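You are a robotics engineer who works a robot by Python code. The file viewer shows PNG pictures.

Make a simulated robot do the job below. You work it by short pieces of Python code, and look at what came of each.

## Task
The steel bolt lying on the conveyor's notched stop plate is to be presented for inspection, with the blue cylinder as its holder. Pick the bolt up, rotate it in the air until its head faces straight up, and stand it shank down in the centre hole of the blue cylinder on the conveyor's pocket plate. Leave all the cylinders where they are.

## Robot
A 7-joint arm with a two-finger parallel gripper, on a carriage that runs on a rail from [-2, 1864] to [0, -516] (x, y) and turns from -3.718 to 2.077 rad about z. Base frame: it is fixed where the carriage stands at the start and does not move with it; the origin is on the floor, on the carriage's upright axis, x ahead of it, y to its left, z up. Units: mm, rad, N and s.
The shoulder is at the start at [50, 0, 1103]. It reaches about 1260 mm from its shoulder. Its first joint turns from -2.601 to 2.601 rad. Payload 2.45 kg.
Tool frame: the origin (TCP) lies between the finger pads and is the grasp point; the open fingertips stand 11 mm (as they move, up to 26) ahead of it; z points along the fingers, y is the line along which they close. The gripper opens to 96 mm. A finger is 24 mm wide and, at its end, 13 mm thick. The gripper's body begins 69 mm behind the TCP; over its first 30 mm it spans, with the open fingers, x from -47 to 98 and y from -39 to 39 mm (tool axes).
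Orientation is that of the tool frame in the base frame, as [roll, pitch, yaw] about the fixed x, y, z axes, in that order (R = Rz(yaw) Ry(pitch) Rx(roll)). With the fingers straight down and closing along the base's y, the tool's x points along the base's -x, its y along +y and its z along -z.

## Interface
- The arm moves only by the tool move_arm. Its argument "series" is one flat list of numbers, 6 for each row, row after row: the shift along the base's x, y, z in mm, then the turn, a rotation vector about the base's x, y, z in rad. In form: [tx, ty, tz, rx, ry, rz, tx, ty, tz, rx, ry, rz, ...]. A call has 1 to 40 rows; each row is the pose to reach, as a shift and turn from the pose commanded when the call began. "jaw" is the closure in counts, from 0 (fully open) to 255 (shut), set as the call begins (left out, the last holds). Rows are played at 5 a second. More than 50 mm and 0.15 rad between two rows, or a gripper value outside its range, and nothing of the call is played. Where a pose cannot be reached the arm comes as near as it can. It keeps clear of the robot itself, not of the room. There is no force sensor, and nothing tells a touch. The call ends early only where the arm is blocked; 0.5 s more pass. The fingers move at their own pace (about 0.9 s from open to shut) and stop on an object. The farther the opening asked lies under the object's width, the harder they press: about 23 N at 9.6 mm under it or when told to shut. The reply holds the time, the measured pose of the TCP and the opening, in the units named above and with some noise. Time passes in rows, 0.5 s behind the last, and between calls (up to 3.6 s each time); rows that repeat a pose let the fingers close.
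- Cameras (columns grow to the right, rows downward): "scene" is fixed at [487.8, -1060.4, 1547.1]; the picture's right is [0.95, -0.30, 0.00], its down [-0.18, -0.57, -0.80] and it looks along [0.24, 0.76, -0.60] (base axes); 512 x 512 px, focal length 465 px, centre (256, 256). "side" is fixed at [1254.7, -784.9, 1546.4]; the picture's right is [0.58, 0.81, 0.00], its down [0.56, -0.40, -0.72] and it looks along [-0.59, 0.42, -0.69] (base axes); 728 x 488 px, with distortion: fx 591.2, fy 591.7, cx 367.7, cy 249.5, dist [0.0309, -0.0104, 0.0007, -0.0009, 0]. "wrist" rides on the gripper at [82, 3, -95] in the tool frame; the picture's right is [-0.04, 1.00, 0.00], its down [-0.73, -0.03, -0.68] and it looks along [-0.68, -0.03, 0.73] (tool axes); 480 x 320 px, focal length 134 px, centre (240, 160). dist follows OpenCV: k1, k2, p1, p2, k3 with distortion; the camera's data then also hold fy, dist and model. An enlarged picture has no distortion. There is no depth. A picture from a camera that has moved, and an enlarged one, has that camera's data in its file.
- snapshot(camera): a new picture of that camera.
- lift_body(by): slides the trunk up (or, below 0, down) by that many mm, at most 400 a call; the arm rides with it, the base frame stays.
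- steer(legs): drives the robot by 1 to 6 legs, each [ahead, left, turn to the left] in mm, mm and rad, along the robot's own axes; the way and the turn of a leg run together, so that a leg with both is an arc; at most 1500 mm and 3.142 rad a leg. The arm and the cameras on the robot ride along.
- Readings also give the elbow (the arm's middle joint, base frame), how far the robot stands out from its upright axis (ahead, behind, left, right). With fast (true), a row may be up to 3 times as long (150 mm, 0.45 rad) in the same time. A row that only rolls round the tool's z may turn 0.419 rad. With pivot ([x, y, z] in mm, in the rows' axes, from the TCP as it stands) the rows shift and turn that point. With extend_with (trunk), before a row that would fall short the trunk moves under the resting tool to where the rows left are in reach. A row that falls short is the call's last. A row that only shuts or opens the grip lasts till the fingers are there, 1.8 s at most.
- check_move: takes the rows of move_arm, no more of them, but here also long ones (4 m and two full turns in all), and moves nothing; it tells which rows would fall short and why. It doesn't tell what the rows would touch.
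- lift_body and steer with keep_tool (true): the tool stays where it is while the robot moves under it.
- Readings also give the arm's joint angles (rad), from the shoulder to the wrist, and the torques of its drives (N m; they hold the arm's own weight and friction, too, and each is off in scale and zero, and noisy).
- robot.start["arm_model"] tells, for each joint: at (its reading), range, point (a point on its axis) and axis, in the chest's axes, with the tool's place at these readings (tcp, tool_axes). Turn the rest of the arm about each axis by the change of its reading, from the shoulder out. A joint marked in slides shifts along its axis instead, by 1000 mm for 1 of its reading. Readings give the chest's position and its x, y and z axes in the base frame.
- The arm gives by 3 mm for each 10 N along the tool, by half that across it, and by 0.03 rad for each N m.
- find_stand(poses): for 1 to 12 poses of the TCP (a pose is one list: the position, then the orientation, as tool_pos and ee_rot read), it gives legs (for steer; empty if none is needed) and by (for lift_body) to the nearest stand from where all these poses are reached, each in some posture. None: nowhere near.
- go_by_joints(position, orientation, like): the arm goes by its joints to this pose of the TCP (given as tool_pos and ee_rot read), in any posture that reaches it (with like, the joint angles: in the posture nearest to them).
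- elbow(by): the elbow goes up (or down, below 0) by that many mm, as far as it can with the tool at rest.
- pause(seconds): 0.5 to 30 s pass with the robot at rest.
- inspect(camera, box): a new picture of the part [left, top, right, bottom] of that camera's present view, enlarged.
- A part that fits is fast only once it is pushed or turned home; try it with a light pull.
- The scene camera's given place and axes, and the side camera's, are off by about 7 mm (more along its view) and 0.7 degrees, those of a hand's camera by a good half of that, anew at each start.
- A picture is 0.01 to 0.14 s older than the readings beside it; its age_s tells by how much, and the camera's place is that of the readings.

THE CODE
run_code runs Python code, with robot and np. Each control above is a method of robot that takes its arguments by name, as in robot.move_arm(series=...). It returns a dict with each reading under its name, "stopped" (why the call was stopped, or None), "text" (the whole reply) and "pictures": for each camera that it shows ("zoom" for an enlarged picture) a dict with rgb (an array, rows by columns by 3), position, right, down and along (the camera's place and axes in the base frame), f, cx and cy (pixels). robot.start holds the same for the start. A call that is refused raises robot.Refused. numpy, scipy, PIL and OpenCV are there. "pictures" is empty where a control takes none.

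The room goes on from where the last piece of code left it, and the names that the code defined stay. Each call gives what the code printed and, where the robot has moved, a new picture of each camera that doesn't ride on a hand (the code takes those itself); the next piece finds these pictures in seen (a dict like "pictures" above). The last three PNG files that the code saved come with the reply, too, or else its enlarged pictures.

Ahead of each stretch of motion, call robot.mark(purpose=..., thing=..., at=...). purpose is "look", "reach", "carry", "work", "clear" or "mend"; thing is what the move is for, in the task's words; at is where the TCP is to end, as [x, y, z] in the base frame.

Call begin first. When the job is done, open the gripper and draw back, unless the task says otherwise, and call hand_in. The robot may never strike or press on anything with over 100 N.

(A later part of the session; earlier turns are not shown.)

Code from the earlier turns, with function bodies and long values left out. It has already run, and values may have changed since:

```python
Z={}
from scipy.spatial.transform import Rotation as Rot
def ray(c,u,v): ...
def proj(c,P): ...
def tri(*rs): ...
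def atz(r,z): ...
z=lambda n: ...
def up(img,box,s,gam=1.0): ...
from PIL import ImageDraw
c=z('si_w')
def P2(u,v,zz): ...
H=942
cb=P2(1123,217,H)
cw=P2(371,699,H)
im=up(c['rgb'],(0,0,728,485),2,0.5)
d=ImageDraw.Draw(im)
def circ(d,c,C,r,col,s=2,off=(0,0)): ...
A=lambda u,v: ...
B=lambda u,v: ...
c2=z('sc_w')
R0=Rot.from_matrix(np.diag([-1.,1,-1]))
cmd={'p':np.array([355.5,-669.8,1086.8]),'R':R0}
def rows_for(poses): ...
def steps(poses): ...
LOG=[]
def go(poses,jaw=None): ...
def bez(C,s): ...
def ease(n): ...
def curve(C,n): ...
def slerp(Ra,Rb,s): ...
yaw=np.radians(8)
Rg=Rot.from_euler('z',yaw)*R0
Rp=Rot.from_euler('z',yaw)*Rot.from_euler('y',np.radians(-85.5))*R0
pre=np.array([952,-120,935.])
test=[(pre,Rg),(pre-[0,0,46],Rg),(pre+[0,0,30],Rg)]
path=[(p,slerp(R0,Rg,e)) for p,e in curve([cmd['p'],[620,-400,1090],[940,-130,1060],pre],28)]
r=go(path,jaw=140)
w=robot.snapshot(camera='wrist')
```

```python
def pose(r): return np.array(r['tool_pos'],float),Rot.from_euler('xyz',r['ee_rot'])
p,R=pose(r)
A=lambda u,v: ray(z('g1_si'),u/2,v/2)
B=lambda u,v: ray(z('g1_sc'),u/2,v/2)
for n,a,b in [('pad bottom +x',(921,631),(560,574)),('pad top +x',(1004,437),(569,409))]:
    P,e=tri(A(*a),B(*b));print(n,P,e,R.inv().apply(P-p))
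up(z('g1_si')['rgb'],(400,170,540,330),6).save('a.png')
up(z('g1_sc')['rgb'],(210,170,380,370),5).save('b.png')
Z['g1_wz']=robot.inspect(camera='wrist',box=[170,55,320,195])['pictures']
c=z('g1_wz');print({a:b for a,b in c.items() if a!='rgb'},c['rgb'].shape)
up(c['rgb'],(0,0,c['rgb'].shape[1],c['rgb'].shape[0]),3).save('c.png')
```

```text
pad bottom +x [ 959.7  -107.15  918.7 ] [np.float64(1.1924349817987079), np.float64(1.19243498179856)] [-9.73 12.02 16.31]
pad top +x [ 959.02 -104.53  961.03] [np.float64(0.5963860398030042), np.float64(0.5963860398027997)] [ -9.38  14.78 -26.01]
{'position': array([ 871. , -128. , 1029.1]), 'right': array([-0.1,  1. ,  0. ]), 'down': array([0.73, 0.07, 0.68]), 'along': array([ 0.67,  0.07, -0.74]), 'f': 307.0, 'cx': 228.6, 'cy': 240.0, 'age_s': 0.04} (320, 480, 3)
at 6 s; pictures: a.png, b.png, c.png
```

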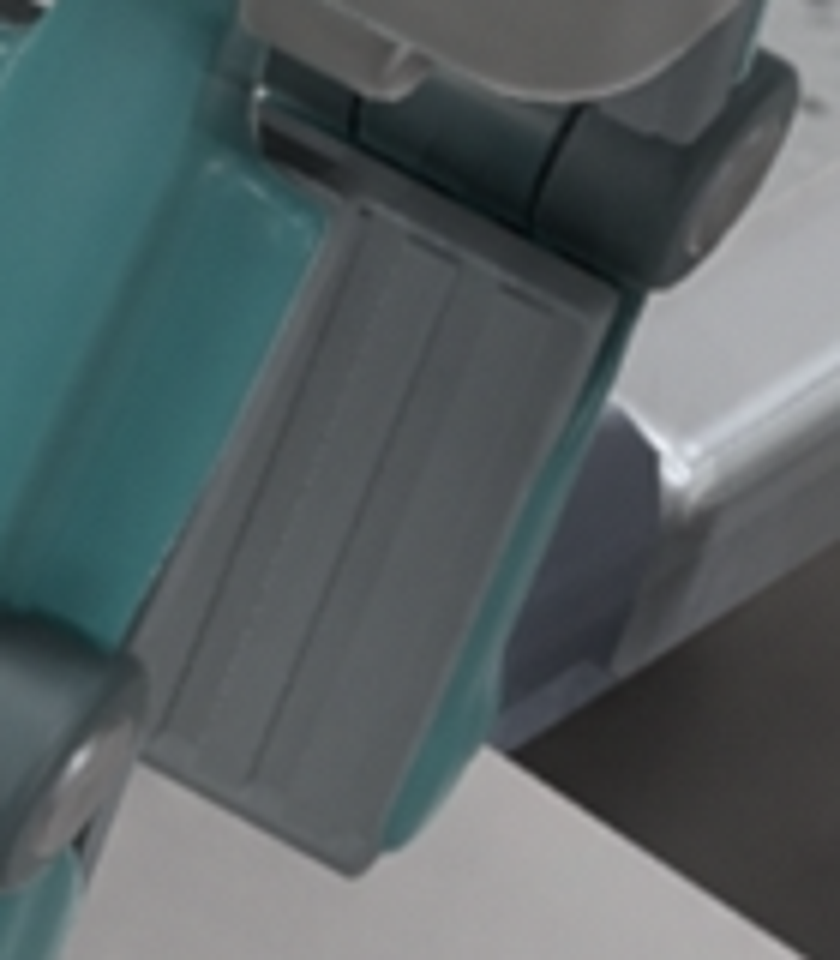

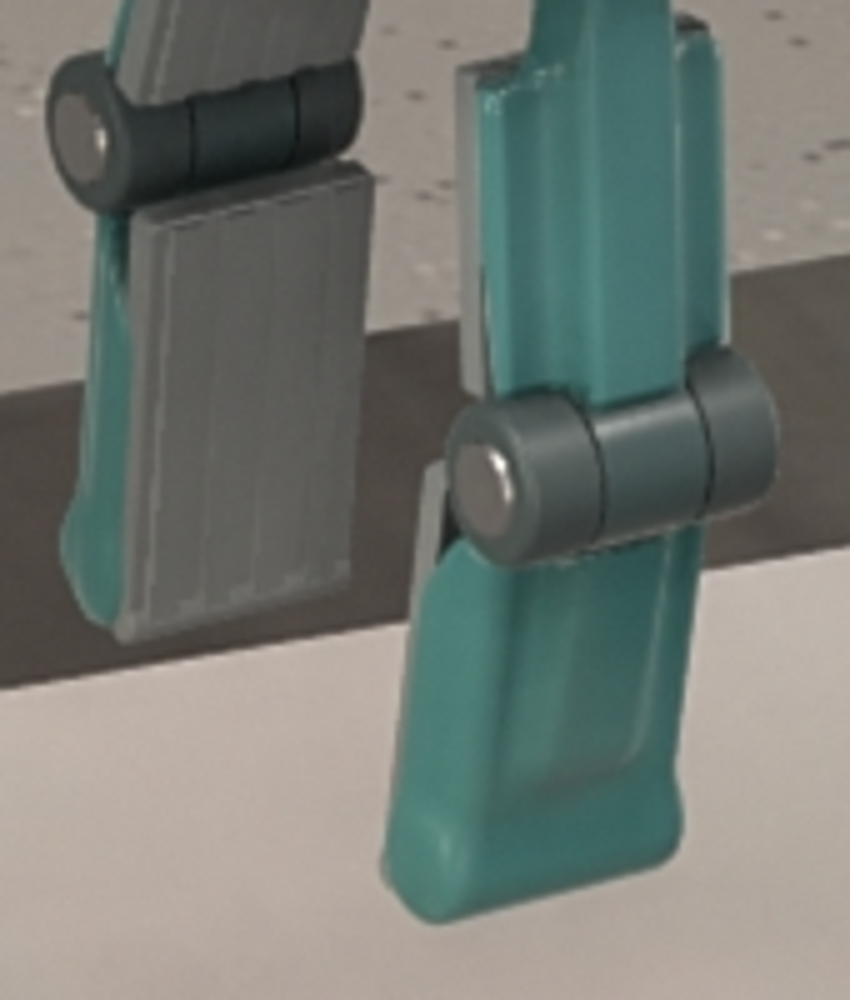

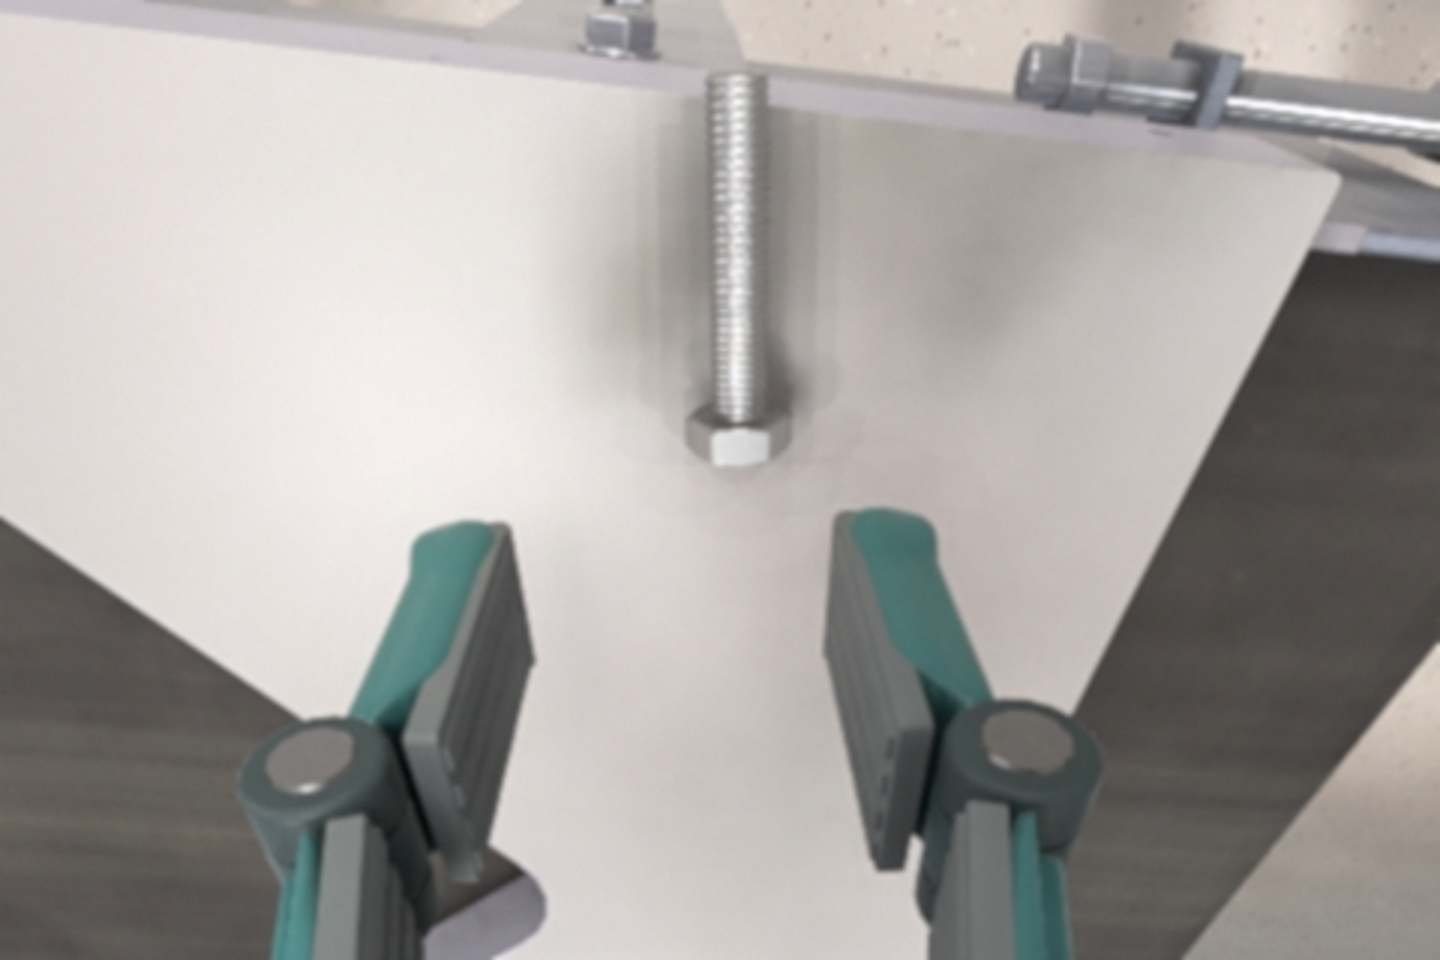

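```python
from scipy.optimize import least_squares
# obs: (camname, cam dict, toolpose or None, fn(params)->point, uv, sigma px)
OBS=[]
P0={}
def par(n,v,s): P0[n]=(float(v),s)
def pt(n,v):
    for i,a in enumerate('xyz'): par(n+a,v[i],50)
def W(n): return lambda q: np.array([q[n+'x'],q[n+'y'],q[n+'z']])
for cn,sp,sr in (('scene',7,.012),('side',7,.012),('wrist',4,.007)):
    for a in 'xyz': par(cn+'t'+a,0,sp*.7); par(cn+'r'+a,0,sr*.7)
def camfix(cn,c,q):
    M=np.stack([c['right'],c['down'],c['along']],1)
    U,_,Vt=np.linalg.svd(M);M=U@Vt
    M2=M@Rot.from_rotvec([q[cn+'r'+a] for a in 'xyz']).as_matrix()
    d=dict(c);d['position']=c['position']+M@np.array([q[cn+'t'+a] for a in 'xyz'])
    d['right'],d['down'],d['along']=M2.T
    return d
def ob(cn,c,f,uv,s=1.0,name=''): OBS.append((cn,c,f,np.array(uv,float),s,name))
def solve(verbose=True):
    names=list(P0);x0=np.array([P0[n][0] for n in names]);sg=np.array([P0[n][1] for n in names])
    def res(x):
        q=dict(zip(names,x0+x*sg))
        return np.r_[np.concatenate([(proj(camfix(cn,c,q),f(q))-uv)/s for cn,c,f,uv,s,_ in OBS]),x]
    o=least_squares(res,np.zeros(len(x0)),loss='soft_l1',f_scale=2)
    q=dict(zip(names,x0+o.x*sg));sd=dict(zip(names,np.sqrt(np.diag(np.linalg.inv(o.jac.T@o.jac)))*sg))
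    if verbose:
        for i,(cn,c,f,uv,s,n) in enumerate(OBS):
            e=o.fun[2*i:2*i+2]*s
            if np.abs(e).max()>1.5*s: print('res',cn,n,e)
    return q,sd
p1,R1=np.array([951.85,-120.2,935.]),Rg
T1=lambda f:(lambda q:p1+R1.apply(f(q)))
par('hw',11.5,1);par('w1',21.7,1);par('zt1',24,4);par('wt1',22,2);par('zp1',-18,5);par('kx',15,3);par('ky1',30,5);par('kz1',-26,6)
tip=lambda sx,sy:T1(lambda q:[sx*q['hw'],sy*q['w1'],q['zt1']])
top=lambda sx,sy:T1(lambda q:[sx*q['hw'],sy*q['wt1'],q['zp1']])
kn=lambda sx,sy:T1(lambda q:[sx*q['kx'],sy*q['ky1'],q['kz1']])
cw=z('g1_wz');cs=z('g1_si');cc=z('g1_sc')
for f,uv in [(tip(1,-1),(510,524)),(tip(-1,-1),(535,661)),(tip(1,1),(836,513)),(tip(-1,1),(824,651)),(top(1,-1),(440,742)),(top(1,1),(901,730)),(kn(1,-1),(310,758)),(kn(1,1),(1028,742))]: ob('wrist',cw,f,np.array(uv)/3,.8,str(uv))
for f,uv in [(tip(-1,1),(458.8,316.7)),(top(-1,1),(498.3,223)),(kn(-1,-1),(414.5,300)),(kn(-1,1),(520.7,202.5))]: ob('side',cs,f,uv,1,str(uv))
for f,uv in [(tip(1,1),(236,298.6)),(tip(-1,1),(280,287.5)),(top(1,1),(241,215.2)),(top(-1,1),(284.8,205.6)),(kn(1,1),(225.6,197.4)),(kn(1,-1),(306.4,266.6))]: ob('scene',cc,f,uv,1,str(uv))
# start pose knuckles
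par('ky0',56,5);par('kz0',-39,6)
k0=lambda sx,sy:(lambda q:np.array([355.5,-669.8,1086.8])+R0.apply([sx*q['kx'],sy*q['ky0'],q['kz0']]))
ob('side',z('si_g'),k0(-1,-1),(106,318),1,'k0a');ob('side',z('si_g'),k0(-1,1),(455,221),1,'k0b')
ob('wrist',Z['w0']['wrist'],k0(1,-1),(267/2,371/2),.7,'k0c');ob('wrist',Z['w0']['wrist'],k0(1,1),(682/2,359/2),.7,'k0d')
# bolt
pt('bu',[947,-112,863]);par('byaw',.136,.1);par('bp',.075,.02);par('bL',50,1.5);par('bR',9.8,.4);par('bk',4.8,.5)
def bolt(a,y,zz):
    return lambda q: W('bu')(q)+Rot.from_euler('ZY',[q['byaw'],-q['bp']]).apply([a(q),y*q['bR'],zz*q['bR']])
U=lambda q:0;K=lambda q:q['bk'];TP=lambda q:-q['bL']
for f,a,b,wv in [(bolt(U,-.5,.866),(776,447),(803,176),(712,432)),(bolt(K,-.5,.866),(842,481),(856,160),(713,461)),(bolt(U,.5,.866),(856,373),(729,108),(769,431)),(bolt(K,.5,.866),(921,408),(785,90),(769,460)),(bolt(U,-1,0),(708,581),(832,306),None),(bolt(K,-1,0),(778,615),(890,290),None),(bolt(TP,0,0),(100,150),(124,460),(737,80))]:
    ob('side',z('si_b'),f,(180+a[0]/4,160+a[1]/4),1,str(a));ob('scene',z('sc_b'),f,(160+b[0]/6,180+b[1]/6),1,str(b))
    if wv: ob('wrist',cw,f,np.array(wv)/3,.8,str(wv))
pt('co',[900,-22,855])
ob('scene',z('sc_b'),W('co'),(108,146),1.5,'co');ob('side',z('si_b'),W('co'),(446,70),1.5,'co');ob('wrist',cw,W('co'),(1342/3,176/3),1,'co')
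pt('cb',[961,-560,935]);pt('cw',[961,-660,935])
ob('scene',z('sc_c'),W('cb'),(265.5,208.5),1,'cb');ob('side',z('si_c'),W('cb'),(358.5,189.5),1,'cb')
ob('scene',z('sc_w'),W('cw'),(484/2,331/2),1,'cw');ob('side',z('si_w'),W('cw'),(371/2,699/2),1,'cw')
ob('wrist',Z['w0']['wrist'],W('cb'),(535/2,465/2),1,'cb');ob('wrist',Z['w0']['wrist'],W('cw'),(491/2,466/2),1,'cw')
q,sd=solve()
for n in q: print(n,round(q[n],3),round(sd[n],3),end=' | ')
```

```text
res wrist (737, 80) [-0.06 -1.33]
scenetx 1.917 3.704 | scenerx 0.003 0.003 | scenety 4.047 3.427 | scenery -0.005 0.003 | scenetz -4.979 2.373 | scenerz 0.001 0.004 | sidetx 3.79 3.133 | siderx 0.003 0.003 | sidety 0.566 2.744 | sidery 0.002 0.003 | sidetz -2.785 1.388 | siderz 0.001 0.001 | wristtx 0.97 0.37 | wristrx 0.007 0.003 | wristty 1.08 1.382 | wristry 0.004 0.003 | wristtz 7.515 1.523 | wristrz -0.003 0.002 | hw 11.815 0.15 | w1 22.053 0.195 | zt1 21.406 1.997 | wt1 23.29 0.231 | zp1 -21.583 1.974 | kx 13.285 0.264 | ky1 34.638 0.214 | kz1 -25.329 1.97 | ky0 61.197 0.228 | kz0 -39.671 2.001 | bux 946.505 0.269 | buy -109.605 0.27 | buz 864.495 2.058 | byaw 0.142 0.006 | bp 0.074 0.007 | bL 50.497 0.277 | bR 9.721 0.121 | bk 4.76 0.163 | cox 900.38 0.41 | coy -18.473 0.906 | coz 856.709 2.321 | cbx 961.904 0.949 | cby -563.799 1.218 | cbz 937.584 2.38 | cwx 961.958 1.154 | cwy -663.867 1.218 | cwz 937.729 2.588 |
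at 6 s; pictures: none, as the robot has not moved
```

```python
dirb=np.array([np.cos(q['byaw']),np.sin(q['byaw']),0])
head=W('bu')(q)+3.2*dirb
g=head+3.7*dirb; g[2]=880.2
g+=cmd['p']-p1
print(g)
path=[(p,Rg) for p,e in curve([cmd['p'],[g[0],g[1],925],[g[0],g[1],910],g],7)]
robot.mark(purpose='reach',thing='steel bolt',at=[float(x) for x in g])
r=go(path)
def look(tag,sib,scb,wb=[170,80,320,180]):
    Z[tag+'_si']=robot.inspect(camera='side',box=sib)['pictures']
    Z[tag+'_sc']=robot.inspect(camera='scene',box=scb)['pictures']
    Z[tag+'_wz']=robot.inspect(camera='wrist',box=wb)['pictures']
    for n,f,s in (('_si','a.png',2),('_sc','b.png',2),('_wz','c.png',3)):
        im=z(tag+n)['rgb'];up(im,(0,0,im.shape[1],im.shape[0]),s).save(f)
look('g2',[535,230,655,310],[275,180,355,260])
```

```text
[ 953.48 -108.43  880.2 ]
t: 7.8
tool_pos: [952.6, -109.0, 880.8]
ee_rot: [3.14, -0.001, -3.006]
width: 43.4
joint angles: [0.119, 1.564, 0.225, 0.225, 0.0, -1.566, -0.255]
joint torques: [2.18, 31.73, -0.56, -1.75, 0.08, 0.12, -0.02]
elbow: [856.0, -95.0, 1096.3]
joints allow a turn about the tool's z of: [3.142, -2.618]
trunk travel left (down, up): [-608.0, 102.0]
robot x, y, heading: [-1.0, 0.2, 0.001]
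stands out: [1003.0, 218.0, 2074.0, 726.0]
chest position: [-0.2, 0.1, 1103.7]
chest axes: [[1.0, 0.0, 0.0], [0.0, 1.0, 0.0], [0.0, 0.0, 1.0]]
at 8 s; pictures: scene, side, a.png, b.png, c.png
```

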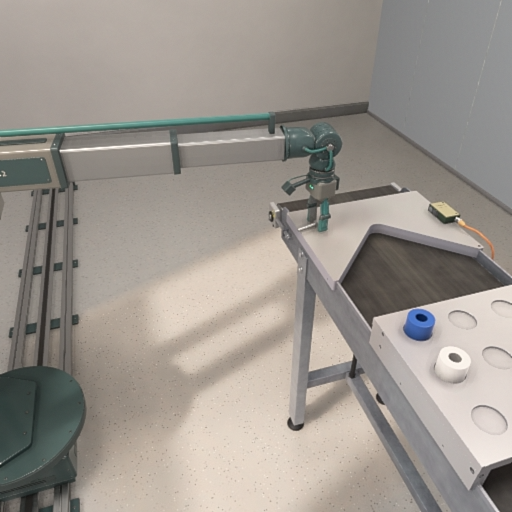

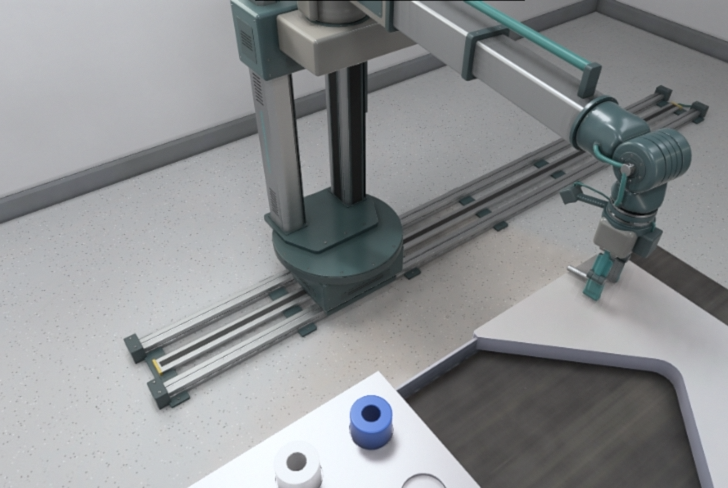

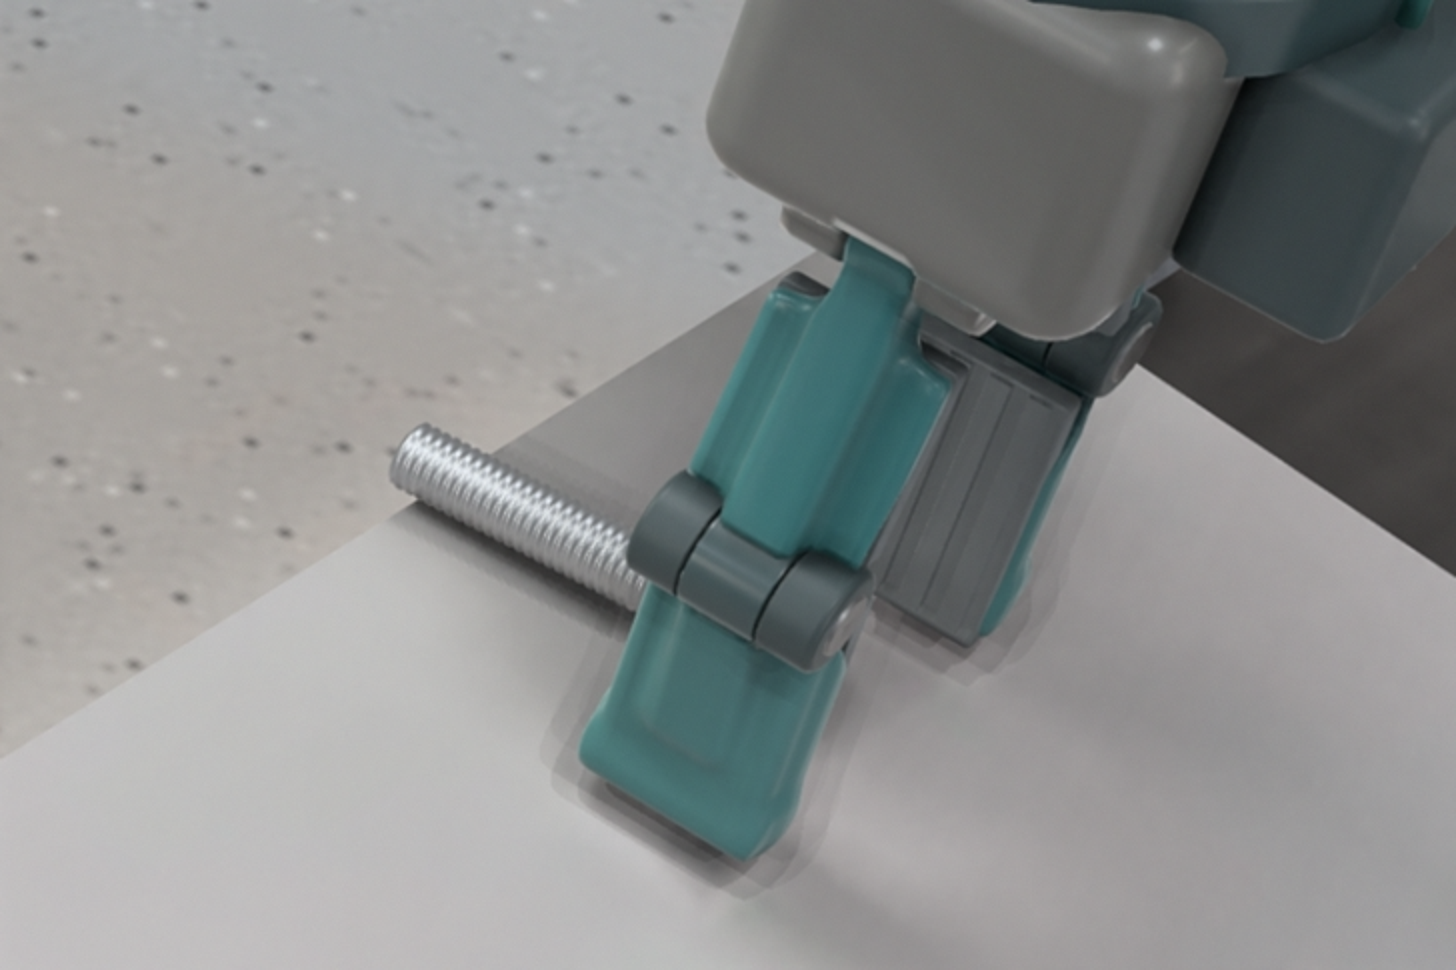

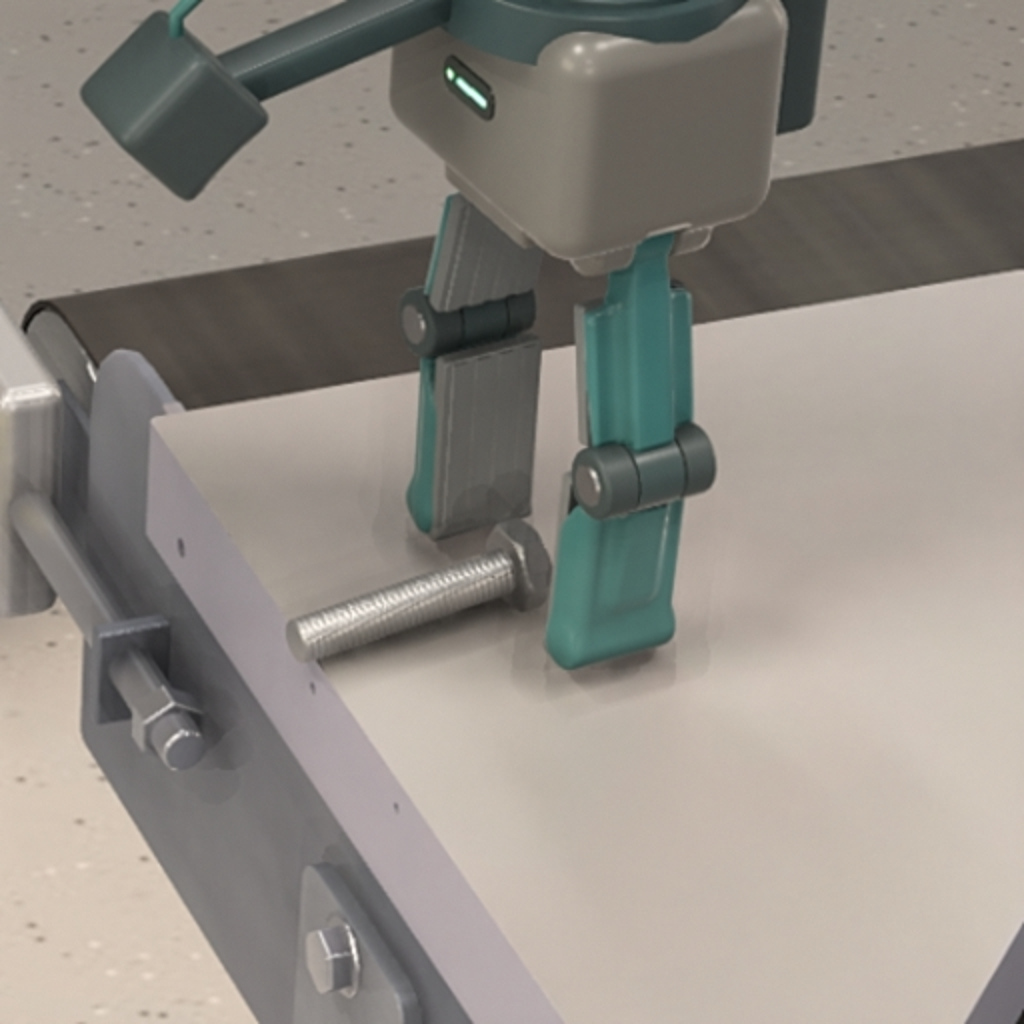

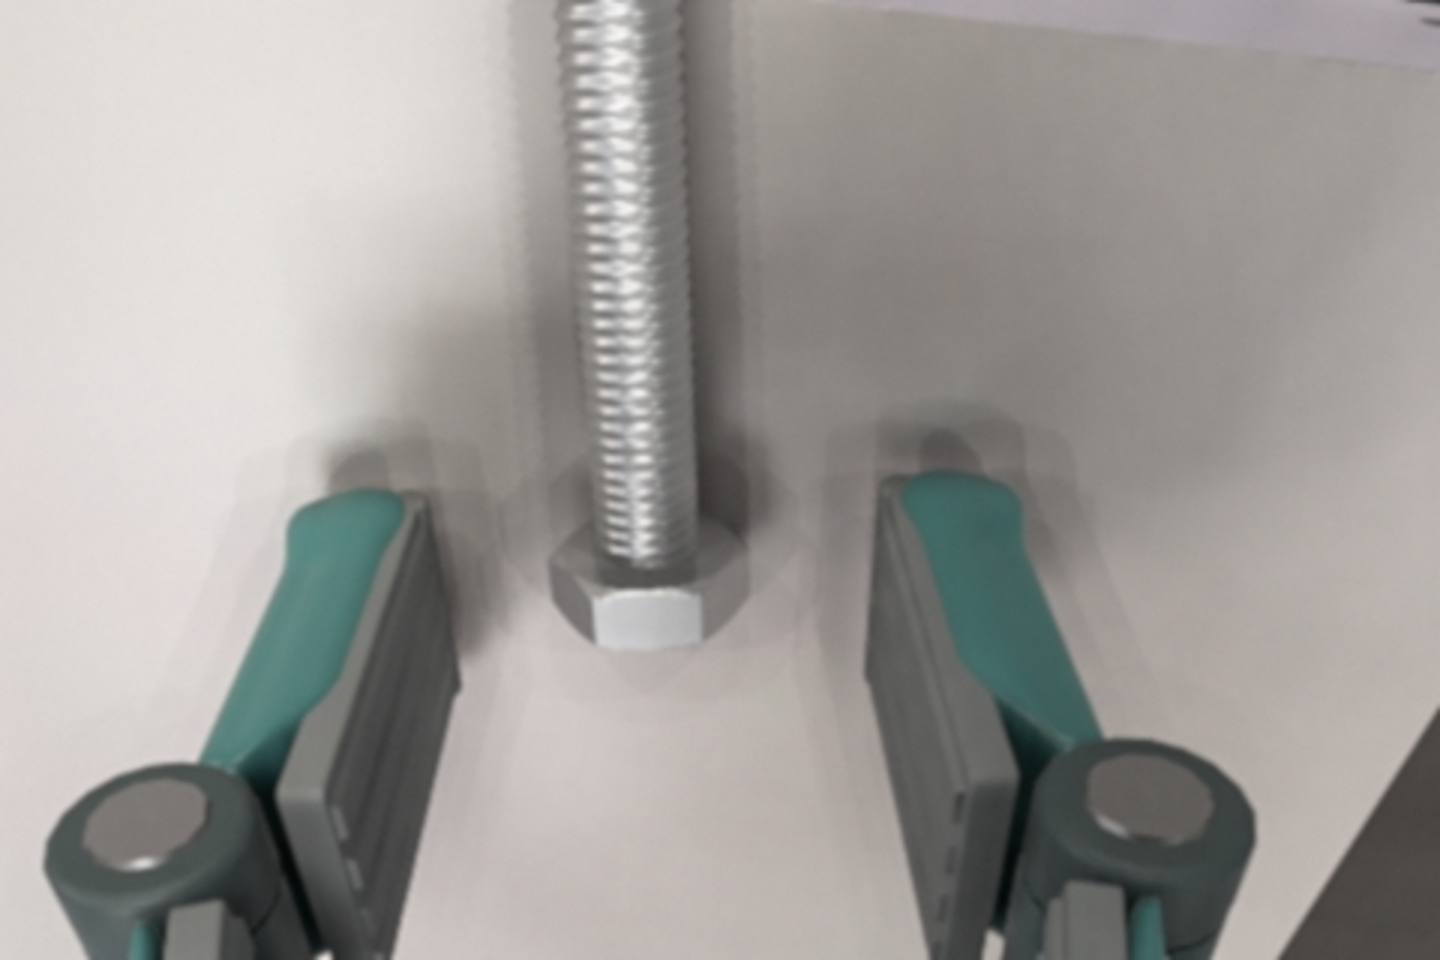

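```python
p2,R2=pose(r)
cw=z('g2_wz')
for f,wv in [(bolt(U,-.5,.866),(593,596)),(bolt(K,-.5,.866),(597,644)),(bolt(U,.5,.866),(701,594)),(bolt(K,.5,.866),(702,640)),(bolt(U,-1,0),(549,562)),(bolt(U,1,0),(749,553))]:
    ob('wrist',cw,f,np.array(wv)/3,1.2,str(wv))
T2=lambda f:(lambda q:p2+Rg.apply(f(q)))
tip2=lambda sx,sy:T2(lambda q:[sx*q['hw'],sy*q['w1'],q['zt1']])
kn2=lambda sx,sy:T2(lambda q:[sx*q['kx'],sy*q['ky1'],q['kz1']])
for f,uv in [(tip2(1,-1),(426,492)),(tip2(-1,-1),(461,688)),(tip2(1,1),(881,478)),(tip2(-1,1),(864,673)),(kn2(1,-1),(146,823)),(kn2(1,1),(1150,798))]: ob('wrist',cw,f,np.array(uv)/3,1.2,str(uv))
for f,uv in [(tip2(-1,1),(970,647)),(kn2(-1,-1),(845,625))]: ob('side',z('g2_si'),f,np.array(uv)/2,1,str(uv))
for f,uv in [(tip2(1,1),(437,540)),(kn2(1,1),(414,323)),(kn2(1,-1),(589,486))]: ob('scene',z('g2_sc'),f,np.array(uv)/2,1,str(uv))
q,sd=solve()
for n in q: print(n,round(q[n],3),round(sd[n],3),end=' | ')
hc=bolt(lambda q:3.2,0,0)(q)
print('\nhead in tool',Rg.inv().apply(hc-p2),'tip z',p2[2]-q['zt1'],'plate',q['buz']-8.45,q['coz'])
```

```text
res wrist (901, 730) [-0.48 -1.35]
res wrist (310, 758) [ 1.34 -0.75]
res wrist (1028, 742) [ 0.26 -1.99]
res side (458.8, 316.7) [ 1.61 -0.06]
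res side (414.5, 300) [1.92 0.56]
res side (520.7, 202.5) [ 3.11 -2.23]
res scene (284.8, 205.6) [ 0.36 -2.61]
res wrist k0d [1.35 1.06]
res wrist (769, 460) [ 0.03 -1.53]
res scene (124, 460) [1.84 0.49]
res wrist (737, 80) [ 0.01 -1.79]
res wrist (593, 596) [0.69 3.38]
res wrist (597, 644) [0.69 2.09]
res wrist (701, 594) [-0.14  2.79]
res wrist (702, 640) [0.02 2.22]
res wrist (426, 492) [-2.16  3.13]
res wrist (461, 688) [-2.02  0.19]
res wrist (881, 478) [-2.22  2.64]
res wrist (146, 823) [-1.51  2.63]
res wrist (1150, 798) [-3.67  1.65]
res side (970, 647) [-4.82  0.65]
res side (845, 625) [-2.1  -0.25]
res scene (414, 323) [-0.92  1.57]
scenetx 1.369 3.647 | scenerx -0.002 0.003 | scenety -1.461 3.239 | scenery -0.006 0.003 | scenetz -7.896 2.313 | scenerz 0.011 0.003 | sidetx 3.766 3.101 | siderx 0.005 0.003 | sidety 2.596 2.499 | sidery 0.001 0.003 | sidetz -1.586 1.381 | siderz 0.003 0.001 | wristtx 0.838 0.338 | wristrx 0.019 0.003 | wristty 1.959 1.364 | wristry 0.004 0.003 | wristtz 8.075 1.516 | wristrz -0.005 0.002 | hw 11.647 0.135 | w1 22.245 0.177 | zt1 22.977 1.975 | wt1 23.178 0.232 | zp1 -20.646 1.955 | kx 12.982 0.236 | ky1 34.82 0.197 | kz1 -24.077 1.946 | ky0 61.133 0.232 | kz0 -39.416 1.985 | bux 945.494 0.193 | buy -109.845 0.159 | buz 862.659 1.99 | byaw 0.144 0.006 | bp 0.065 0.007 | bL 50.309 0.296 | bR 9.726 0.104 | bk 4.81 0.159 | cox 899.509 0.384 | coy -18.394 0.852 | coz 855.127 2.218 | cbx 960.568 0.91 | cby -563.754 1.185 | cbz 935.022 2.336 | cwx 960.456 1.106 | cwy -663.952 1.172 | cwz 934.891 2.523 | 
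head in tool [ 3.96  0.17 17.93] tip z 857.823035977054 plate 854.2092106764295 855.1272159653206
at 8 s; pictures: none, as the robot has not moved
```

```python
c0=Z['w0']['wrist']
pw0,Rw0=pose(robot.start)
for tag,rr in (('w0',robot.start),('g1_wz',LOG[0]),('g2_wz',LOG[1])):
    c=Z[tag].get('zoom') or Z[tag]['wrist'];pp,RR=pose(rr)
    print(RR.inv().apply(c['position']-pp),np.round(RR.inv().apply(c['along'])*1000),np.round(RR.inv().apply(c['right'])*1000),c['position'])
WT={'position':np.array([82.3,3.4,-94.5])}
for k in ('right','down','along'): WT[k]=Rw0.inv().apply(c0[k])
POSE={}
def addpose(n,p,R,sp=.6,sr=.003):
    POSE[n]=(np.array(p,float),R)
    for a in 'xyz': par(n+'dt'+a,0,sp);par(n+'dr'+a,0,sr)
def TP_(n,q):
    p,R=POSE[n]
    return p+np.array([q[n+'dt'+a] for a in 'xyz']),Rot.from_rotvec([q[n+'dr'+a] for a in 'xyz'])*R
def intool(n,f):
    def g(q):
        p,R=TP_(n,q);return p+R.apply(f(q))
    return g
def wob(n,c,f,uv,s,name=''):
    cc=dict(c);cc.update(WT)
    def g(q):
        p,R=TP_(n,q);return R.inv().apply(f(q)-p)
    ob('wrist',cc,g,uv,s,name)
OLD=list(OBS);OBS.clear()
addpose('P0',*pose(robot.start));addpose('P1',*pose(LOG[0]));addpose('P2',*pose(LOG[1]))
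tipf=lambda n,sx,sy:intool(n,lambda q:[sx*q['hw'],sy*q['w1'],q['zt1']])
topf=lambda n,sx,sy:intool(n,lambda q:[sx*q['hw'],sy*q['wt1'],q['zp1']])
knf=lambda n,sx,sy:intool(n,lambda q:[sx*q['kx'],sy*q['ky1'],q['kz1']])
k0f=lambda sx,sy:intool('P0',lambda q:[sx*q['kx'],sy*q['ky0'],q['kz0']])
n='P1'
for f,uv in [(tipf(n,1,-1),(510,524)),(tipf(n,-1,-1),(535,661)),(tipf(n,1,1),(836,513)),(tipf(n,-1,1),(824,651)),(topf(n,1,-1),(440,742)),(topf(n,1,1),(901,730)),(knf(n,1,-1),(310,758)),(knf(n,1,1),(1028,742))]: wob(n,z('g1_wz'),f,np.array(uv)/3,.8,str(uv))
for f,uv in [(tipf(n,-1,1),(458.8,316.7)),(topf(n,-1,1),(498.3,223)),(knf(n,-1,-1),(414.5,300)),(knf(n,-1,1),(520.7,202.5))]: ob('side',z('g1_si'),f,uv,1,str(uv))
for f,uv in [(tipf(n,1,1),(236,298.6)),(tipf(n,-1,1),(280,287.5)),(topf(n,1,1),(241,215.2)),(topf(n,-1,1),(284.8,205.6)),(knf(n,1,1),(225.6,197.4)),(knf(n,1,-1),(306.4,266.6))]: ob('scene',z('g1_sc'),f,uv,1,str(uv))
ob('side',z('si_g'),k0f(-1,-1),(106,318),1,'k0a');ob('side',z('si_g'),k0f(-1,1),(455,221),1,'k0b')
wob('P0',c0,k0f(1,-1),(267/2,371/2),.7,'k0c');wob('P0',c0,k0f(1,1),(682/2,359/2),.7,'k0d')
for f,a,b,wv in [(bolt(U,-.5,.866),(776,447),(803,176),(712,432)),(bolt(K,-.5,.866),(842,481),(856,160),(713,461)),(bolt(U,.5,.866),(856,373),(729,108),(769,431)),(bolt(K,.5,.866),(921,408),(785,90),(769,460)),(bolt(U,-1,0),(708,581),(832,306),None),(bolt(K,-1,0),(778,615),(890,290),None),(bolt(TP,0,0),(100,150),(124,460),(737,78))]:
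    ob('side',z('si_b'),f,(180+a[0]/4,160+a[1]/4),1,str(a));ob('scene',z('sc_b'),f,(160+b[0]/6,180+b[1]/6),1,str(b))
    if wv: wob('P1',z('g1_wz'),f,np.array(wv)/3,.8,str(wv))
ob('scene',z('sc_b'),W('co'),(108,146),1.5,'co');ob('side',z('si_b'),W('co'),(446,70),1.5,'co');wob('P1',z('g1_wz'),W('co'),(1342/3,176/3),1,'co')
ob('scene',z('sc_c'),W('cb'),(265.5,208.5),1,'cb');ob('side',z('si_c'),W('cb'),(358.5,189.5),1,'cb')
ob('scene',z('sc_w'),W('cw'),(484/2,331/2),1,'cw');ob('side',z('si_w'),W('cw'),(371/2,699/2),1,'cw')
wob('P0',c0,W('cb'),(535/2,465/2),1,'cb');wob('P0',c0,W('cw'),(491/2,466/2),1,'cw')
n='P2'
for f,uv in [(bolt(U,-.5,.866),(593,596)),(bolt(K,-.5,.866),(597,644)),(bolt(U,.5,.866),(701,594)),(bolt(K,.5,.866),(702,640)),(bolt(U,-1,0),(549,562)),(bolt(U,1,0),(749,553)),(tipf(n,1,-1),(426,492)),(tipf(n,-1,-1),(461,688)),(tipf(n,1,1),(881,478)),(tipf(n,-1,1),(864,673)),(knf(n,1,-1),(146,823)),(knf(n,1,1),(1150,798))]:
    wob(n,z('g2_wz'),f,np.array(uv)/3,1.2,str(uv))
for f,uv in [(tipf(n,-1,1),(970,647)),(knf(n,-1,-1),(845,625))]: ob('side',z('g2_si'),f,np.array(uv)/2,1,str(uv))
for f,uv in [(tipf(n,1,1),(437,540)),(knf(n,1,1),(414,323)),(knf(n,1,-1),(589,486))]: ob('scene',z('g2_sc'),f,np.array(uv)/2,1,str(uv))
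q,sd=solve()
for n in q: print(n,round(q[n],3),round(sd[n],3),end=' | ')
pp,RR=TP_('P2',q);hc=bolt(lambda q:3.2,0,0)(q)
print('\nhead in tool',RR.inv().apply(hc-pp),'tip z',pp[2]-q['zt1'],'plate',q['buz']-8.45,q['coz'])
```

```text
[ 82.4    4.01 -93.92] [-680.  -29.  733.] [-41. 999.   2.] [ 273.2 -665.9 1180.8]
[ 81.08   3.53 -94.01] [-677.  -28.  735.] [-40. 999.   1.] [ 871.  -128.  1029.1]
[ 82.12   4.07 -93.61] [-678.  -27.  735.] [-39. 999.  -0.] [ 870.8 -116.2  974.5]
res side (520.7, 202.5) [ 1.63 -1.41]
res wrist k0d [1.77 0.46]
res wrist (549, 562) [-0.26 -1.85]
scenetx 1.498 3.694 | scenerx 0.003 0.003 | scenety 4.533 3.467 | scenery -0.005 0.003 | scenetz -5.018 2.494 | scenerz 0.001 0.004 | sidetx 3.096 3.05 | siderx 0.005 0.003 | sidety 1.591 2.747 | sidery 0.002 0.003 | sidetz -1.99 1.591 | siderz 0.002 0.001 | wristtx 1.082 0.352 | wristrx 0.008 0.003 | wristty 1.362 1.384 | wristry 0.005 0.003 | wristtz 8.002 1.53 | wristrz -0.001 0.002 | hw 11.889 0.121 | w1 22.091 0.155 | zt1 21.151 2.018 | wt1 23.372 0.227 | zp1 -21.699 1.992 | kx 13.214 0.199 | ky1 34.892 0.186 | kz1 -25.348 1.987 | ky0 61.045 0.239 | kz0 -40.303 2.015 | bux 945.843 0.502 | buy -110.215 0.475 | buz 864.568 2.084 | byaw 0.139 0.006 | bp 0.076 0.007 | bL 50.636 0.26 | bR 9.704 0.104 | bk 4.74 0.149 | cox 899.726 0.602 | coy -19.126 0.977 | coz 856.819 2.322 | cbx 961.069 1.023 | cby -564.16 1.224 | cbz 937.428 2.383 | cwx 961.087 1.212 | cwy -664.159 1.235 | cwz 937.559 2.574 | P0dtx 0.027 0.597 | P0drx -0.001 0.003 | P0dty 0.097 0.588 | P0dry 0.001 0.003 | P0dtz -0.045 0.59 | P0drz -0.001 0.003 | P1dtx -0.516 0.48 | P1drx -0.003 0.003 | P1dty -0.283 0.451 | P1dry -0.001 0.003 | P1dtz -0.216 0.452 | P1drz 0.0 0.003 | P2dtx 0.42 0.48 | P2drx 0.001 0.003 | P2dty 0.264 0.462 | P2dry -0.001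 0.003 | P2dtz 0.269 0.467 | P2drz -0.001 0.003 | 
head in tool [ 4.12 -0.52 16.26] tip z 859.9184415600224 plate 856.1182294046357 856.8194507140373
at 8 s; pictures: none, as the robot has not moved
```

```python
g=cmd['p']+[0,-0.3,-1.6]
robot.mark(purpose='reach',thing='steel bolt',at=[float(x) for x in g])
r=go([(g,Rg)]*4,jaw=255)
look('g3',[535,230,655,310],[275,180,355,260],[180,70,300,180])
```

```text
t: 8.7
tool_pos: [953.6, -107.6, 879.4]
ee_rot: [3.14, -0.001, -3.006]
width: 19.2
joint angles: [0.119, 1.562, 0.225, 0.225, 0.0, -1.564, -0.255]
joint torques: [2.27, 29.26, 0.62, 0.78, -0.05, 0.0, 0.06]
elbow: [856.1, -95.1, 1095.3]
joints allow a turn about the tool's z of: [3.142, -2.618]
trunk travel left (down, up): [-608.0, 102.0]
robot x, y, heading: [-1.0, 0.2, 0.001]
stands out: [1002.0, 218.0, 2074.0, 726.0]
chest position: [-0.4, 0.1, 1103.7]
chest axes: [[1.0, 0.0, 0.0002], [0.0, 1.0, 0.0], [-0.0002, 0.0, 1.0]]
at 9 s; pictures: scene, side, a.png, b.png, c.png
```

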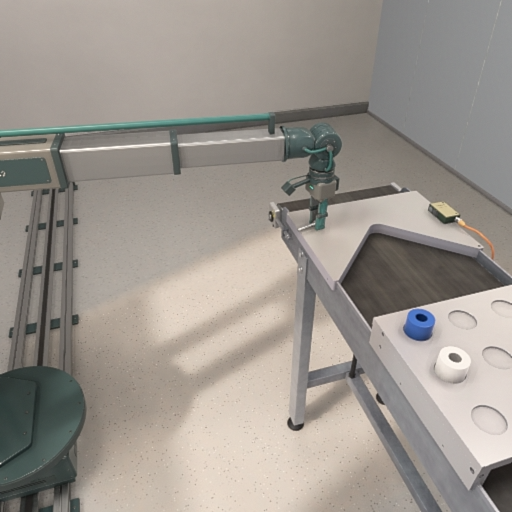

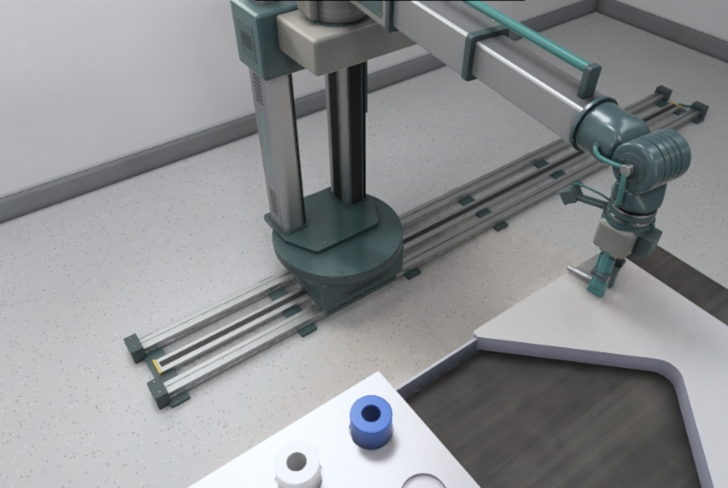

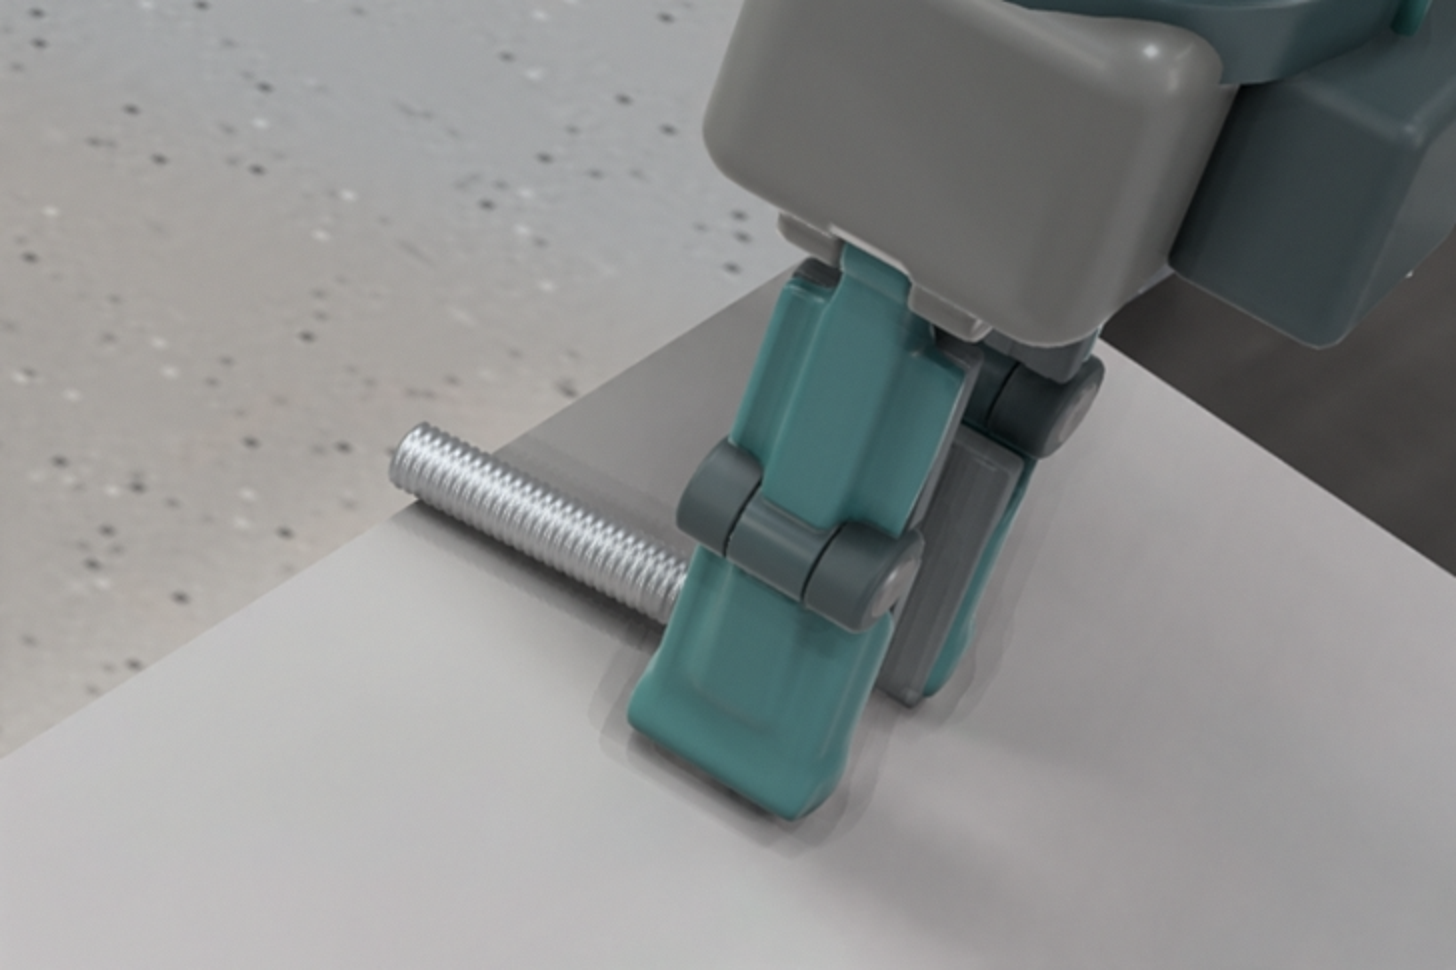

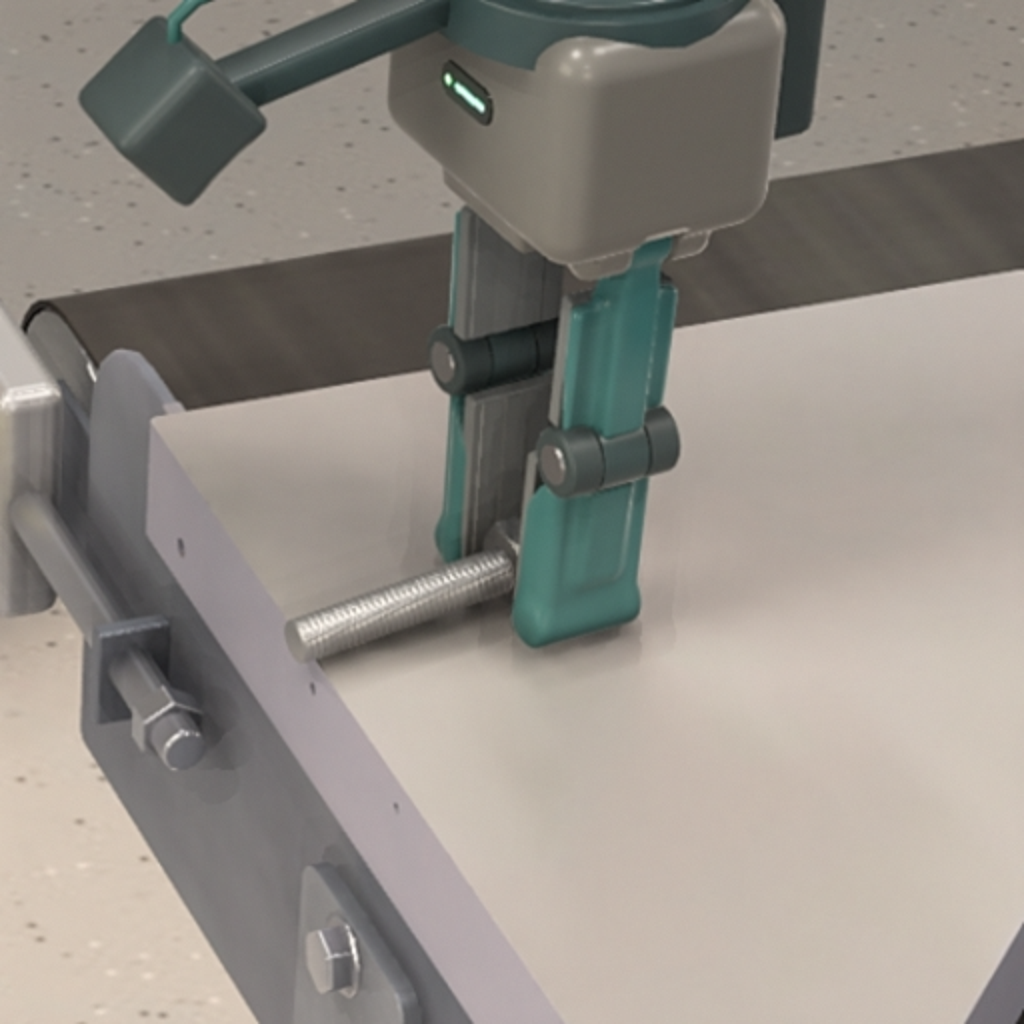

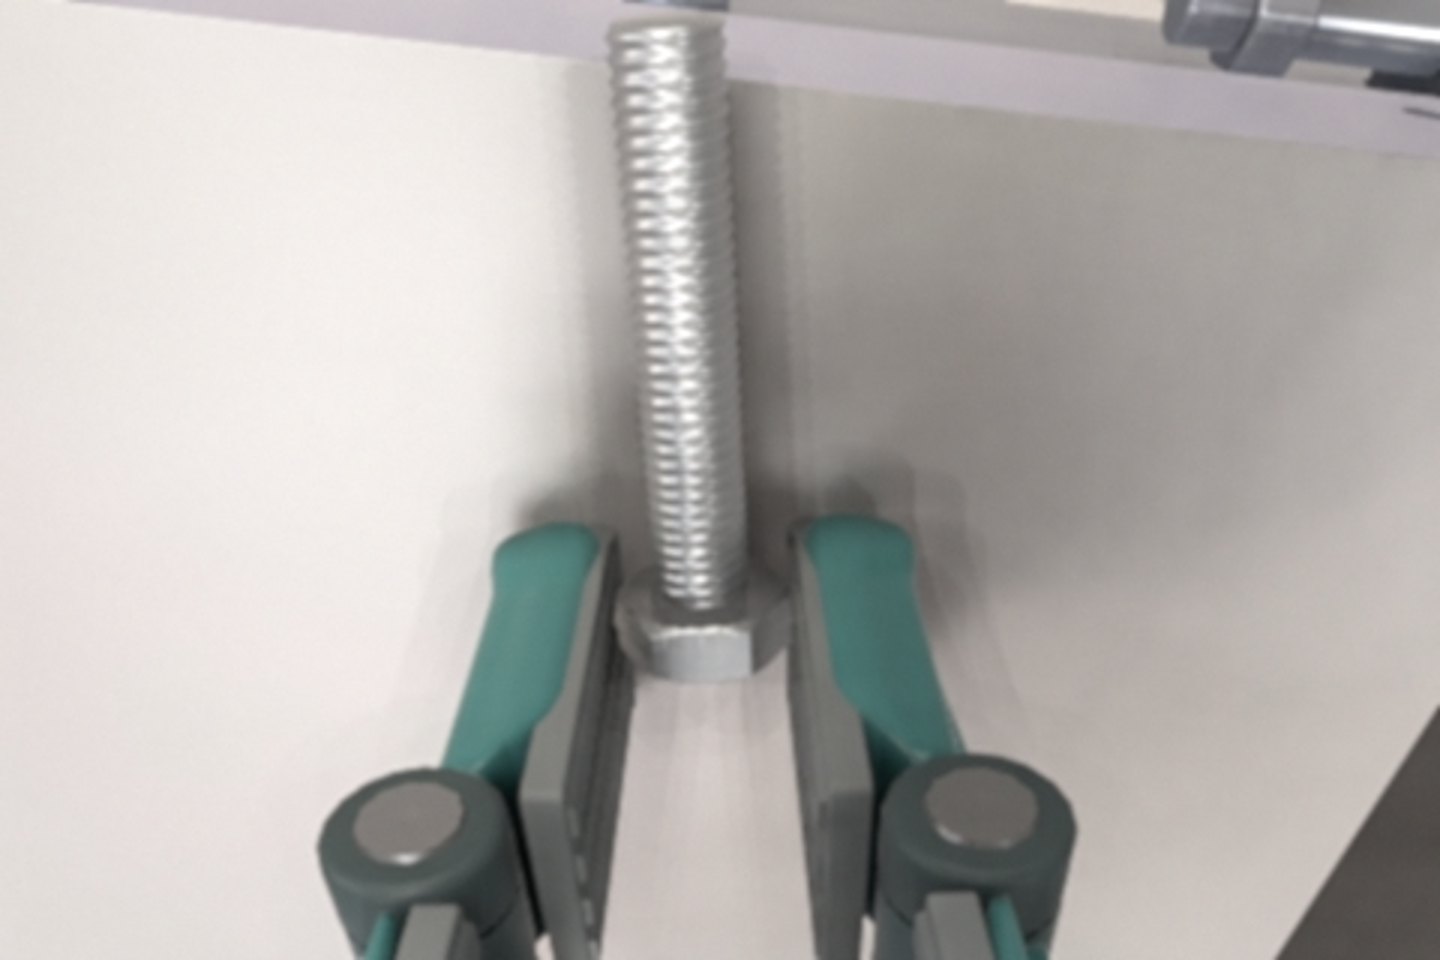

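```python
e1=cmd['p']+[0,-15,70]
path=[(p,Rg) for p,e in curve([cmd['p'],cmd['p']+[0,0,45],e1],6)]
robot.mark(purpose='carry',thing='steel bolt',at=[float(x) for x in e1])
r=go(path)
look('g4',[545,205,665,285],[275,165,355,245],[180,70,300,180])
```

```text
t: 10.4
tool_pos: [952.1, -121.4, 947.2]
ee_rot: [3.14, -0.001, -3.006]
width: 19.2
joint angles: [0.134, 1.637, 0.227, 0.227, 0.0, -1.639, -0.271]
joint torques: [2.07, 32.49, 3.03, 1.95, -0.06, -0.15, -0.14]
elbow: [856.1, -110.3, 1157.2]
joints allow a turn about the tool's z of: [3.142, -2.618]
trunk travel left (down, up): [-608.0, 102.0]
robot x, y, heading: [-1.0, 0.2, 0.001]
stands out: [1002.0, 219.0, 2074.0, 726.0]
chest position: [-0.2, 0.1, 1103.6]
chest axes: [[1.0, 0.0, 0.0], [0.0, 1.0, 0.0], [0.0, 0.0, 1.0]]
at 10 s; pictures: scene, side, a.png, b.png, c.png
```

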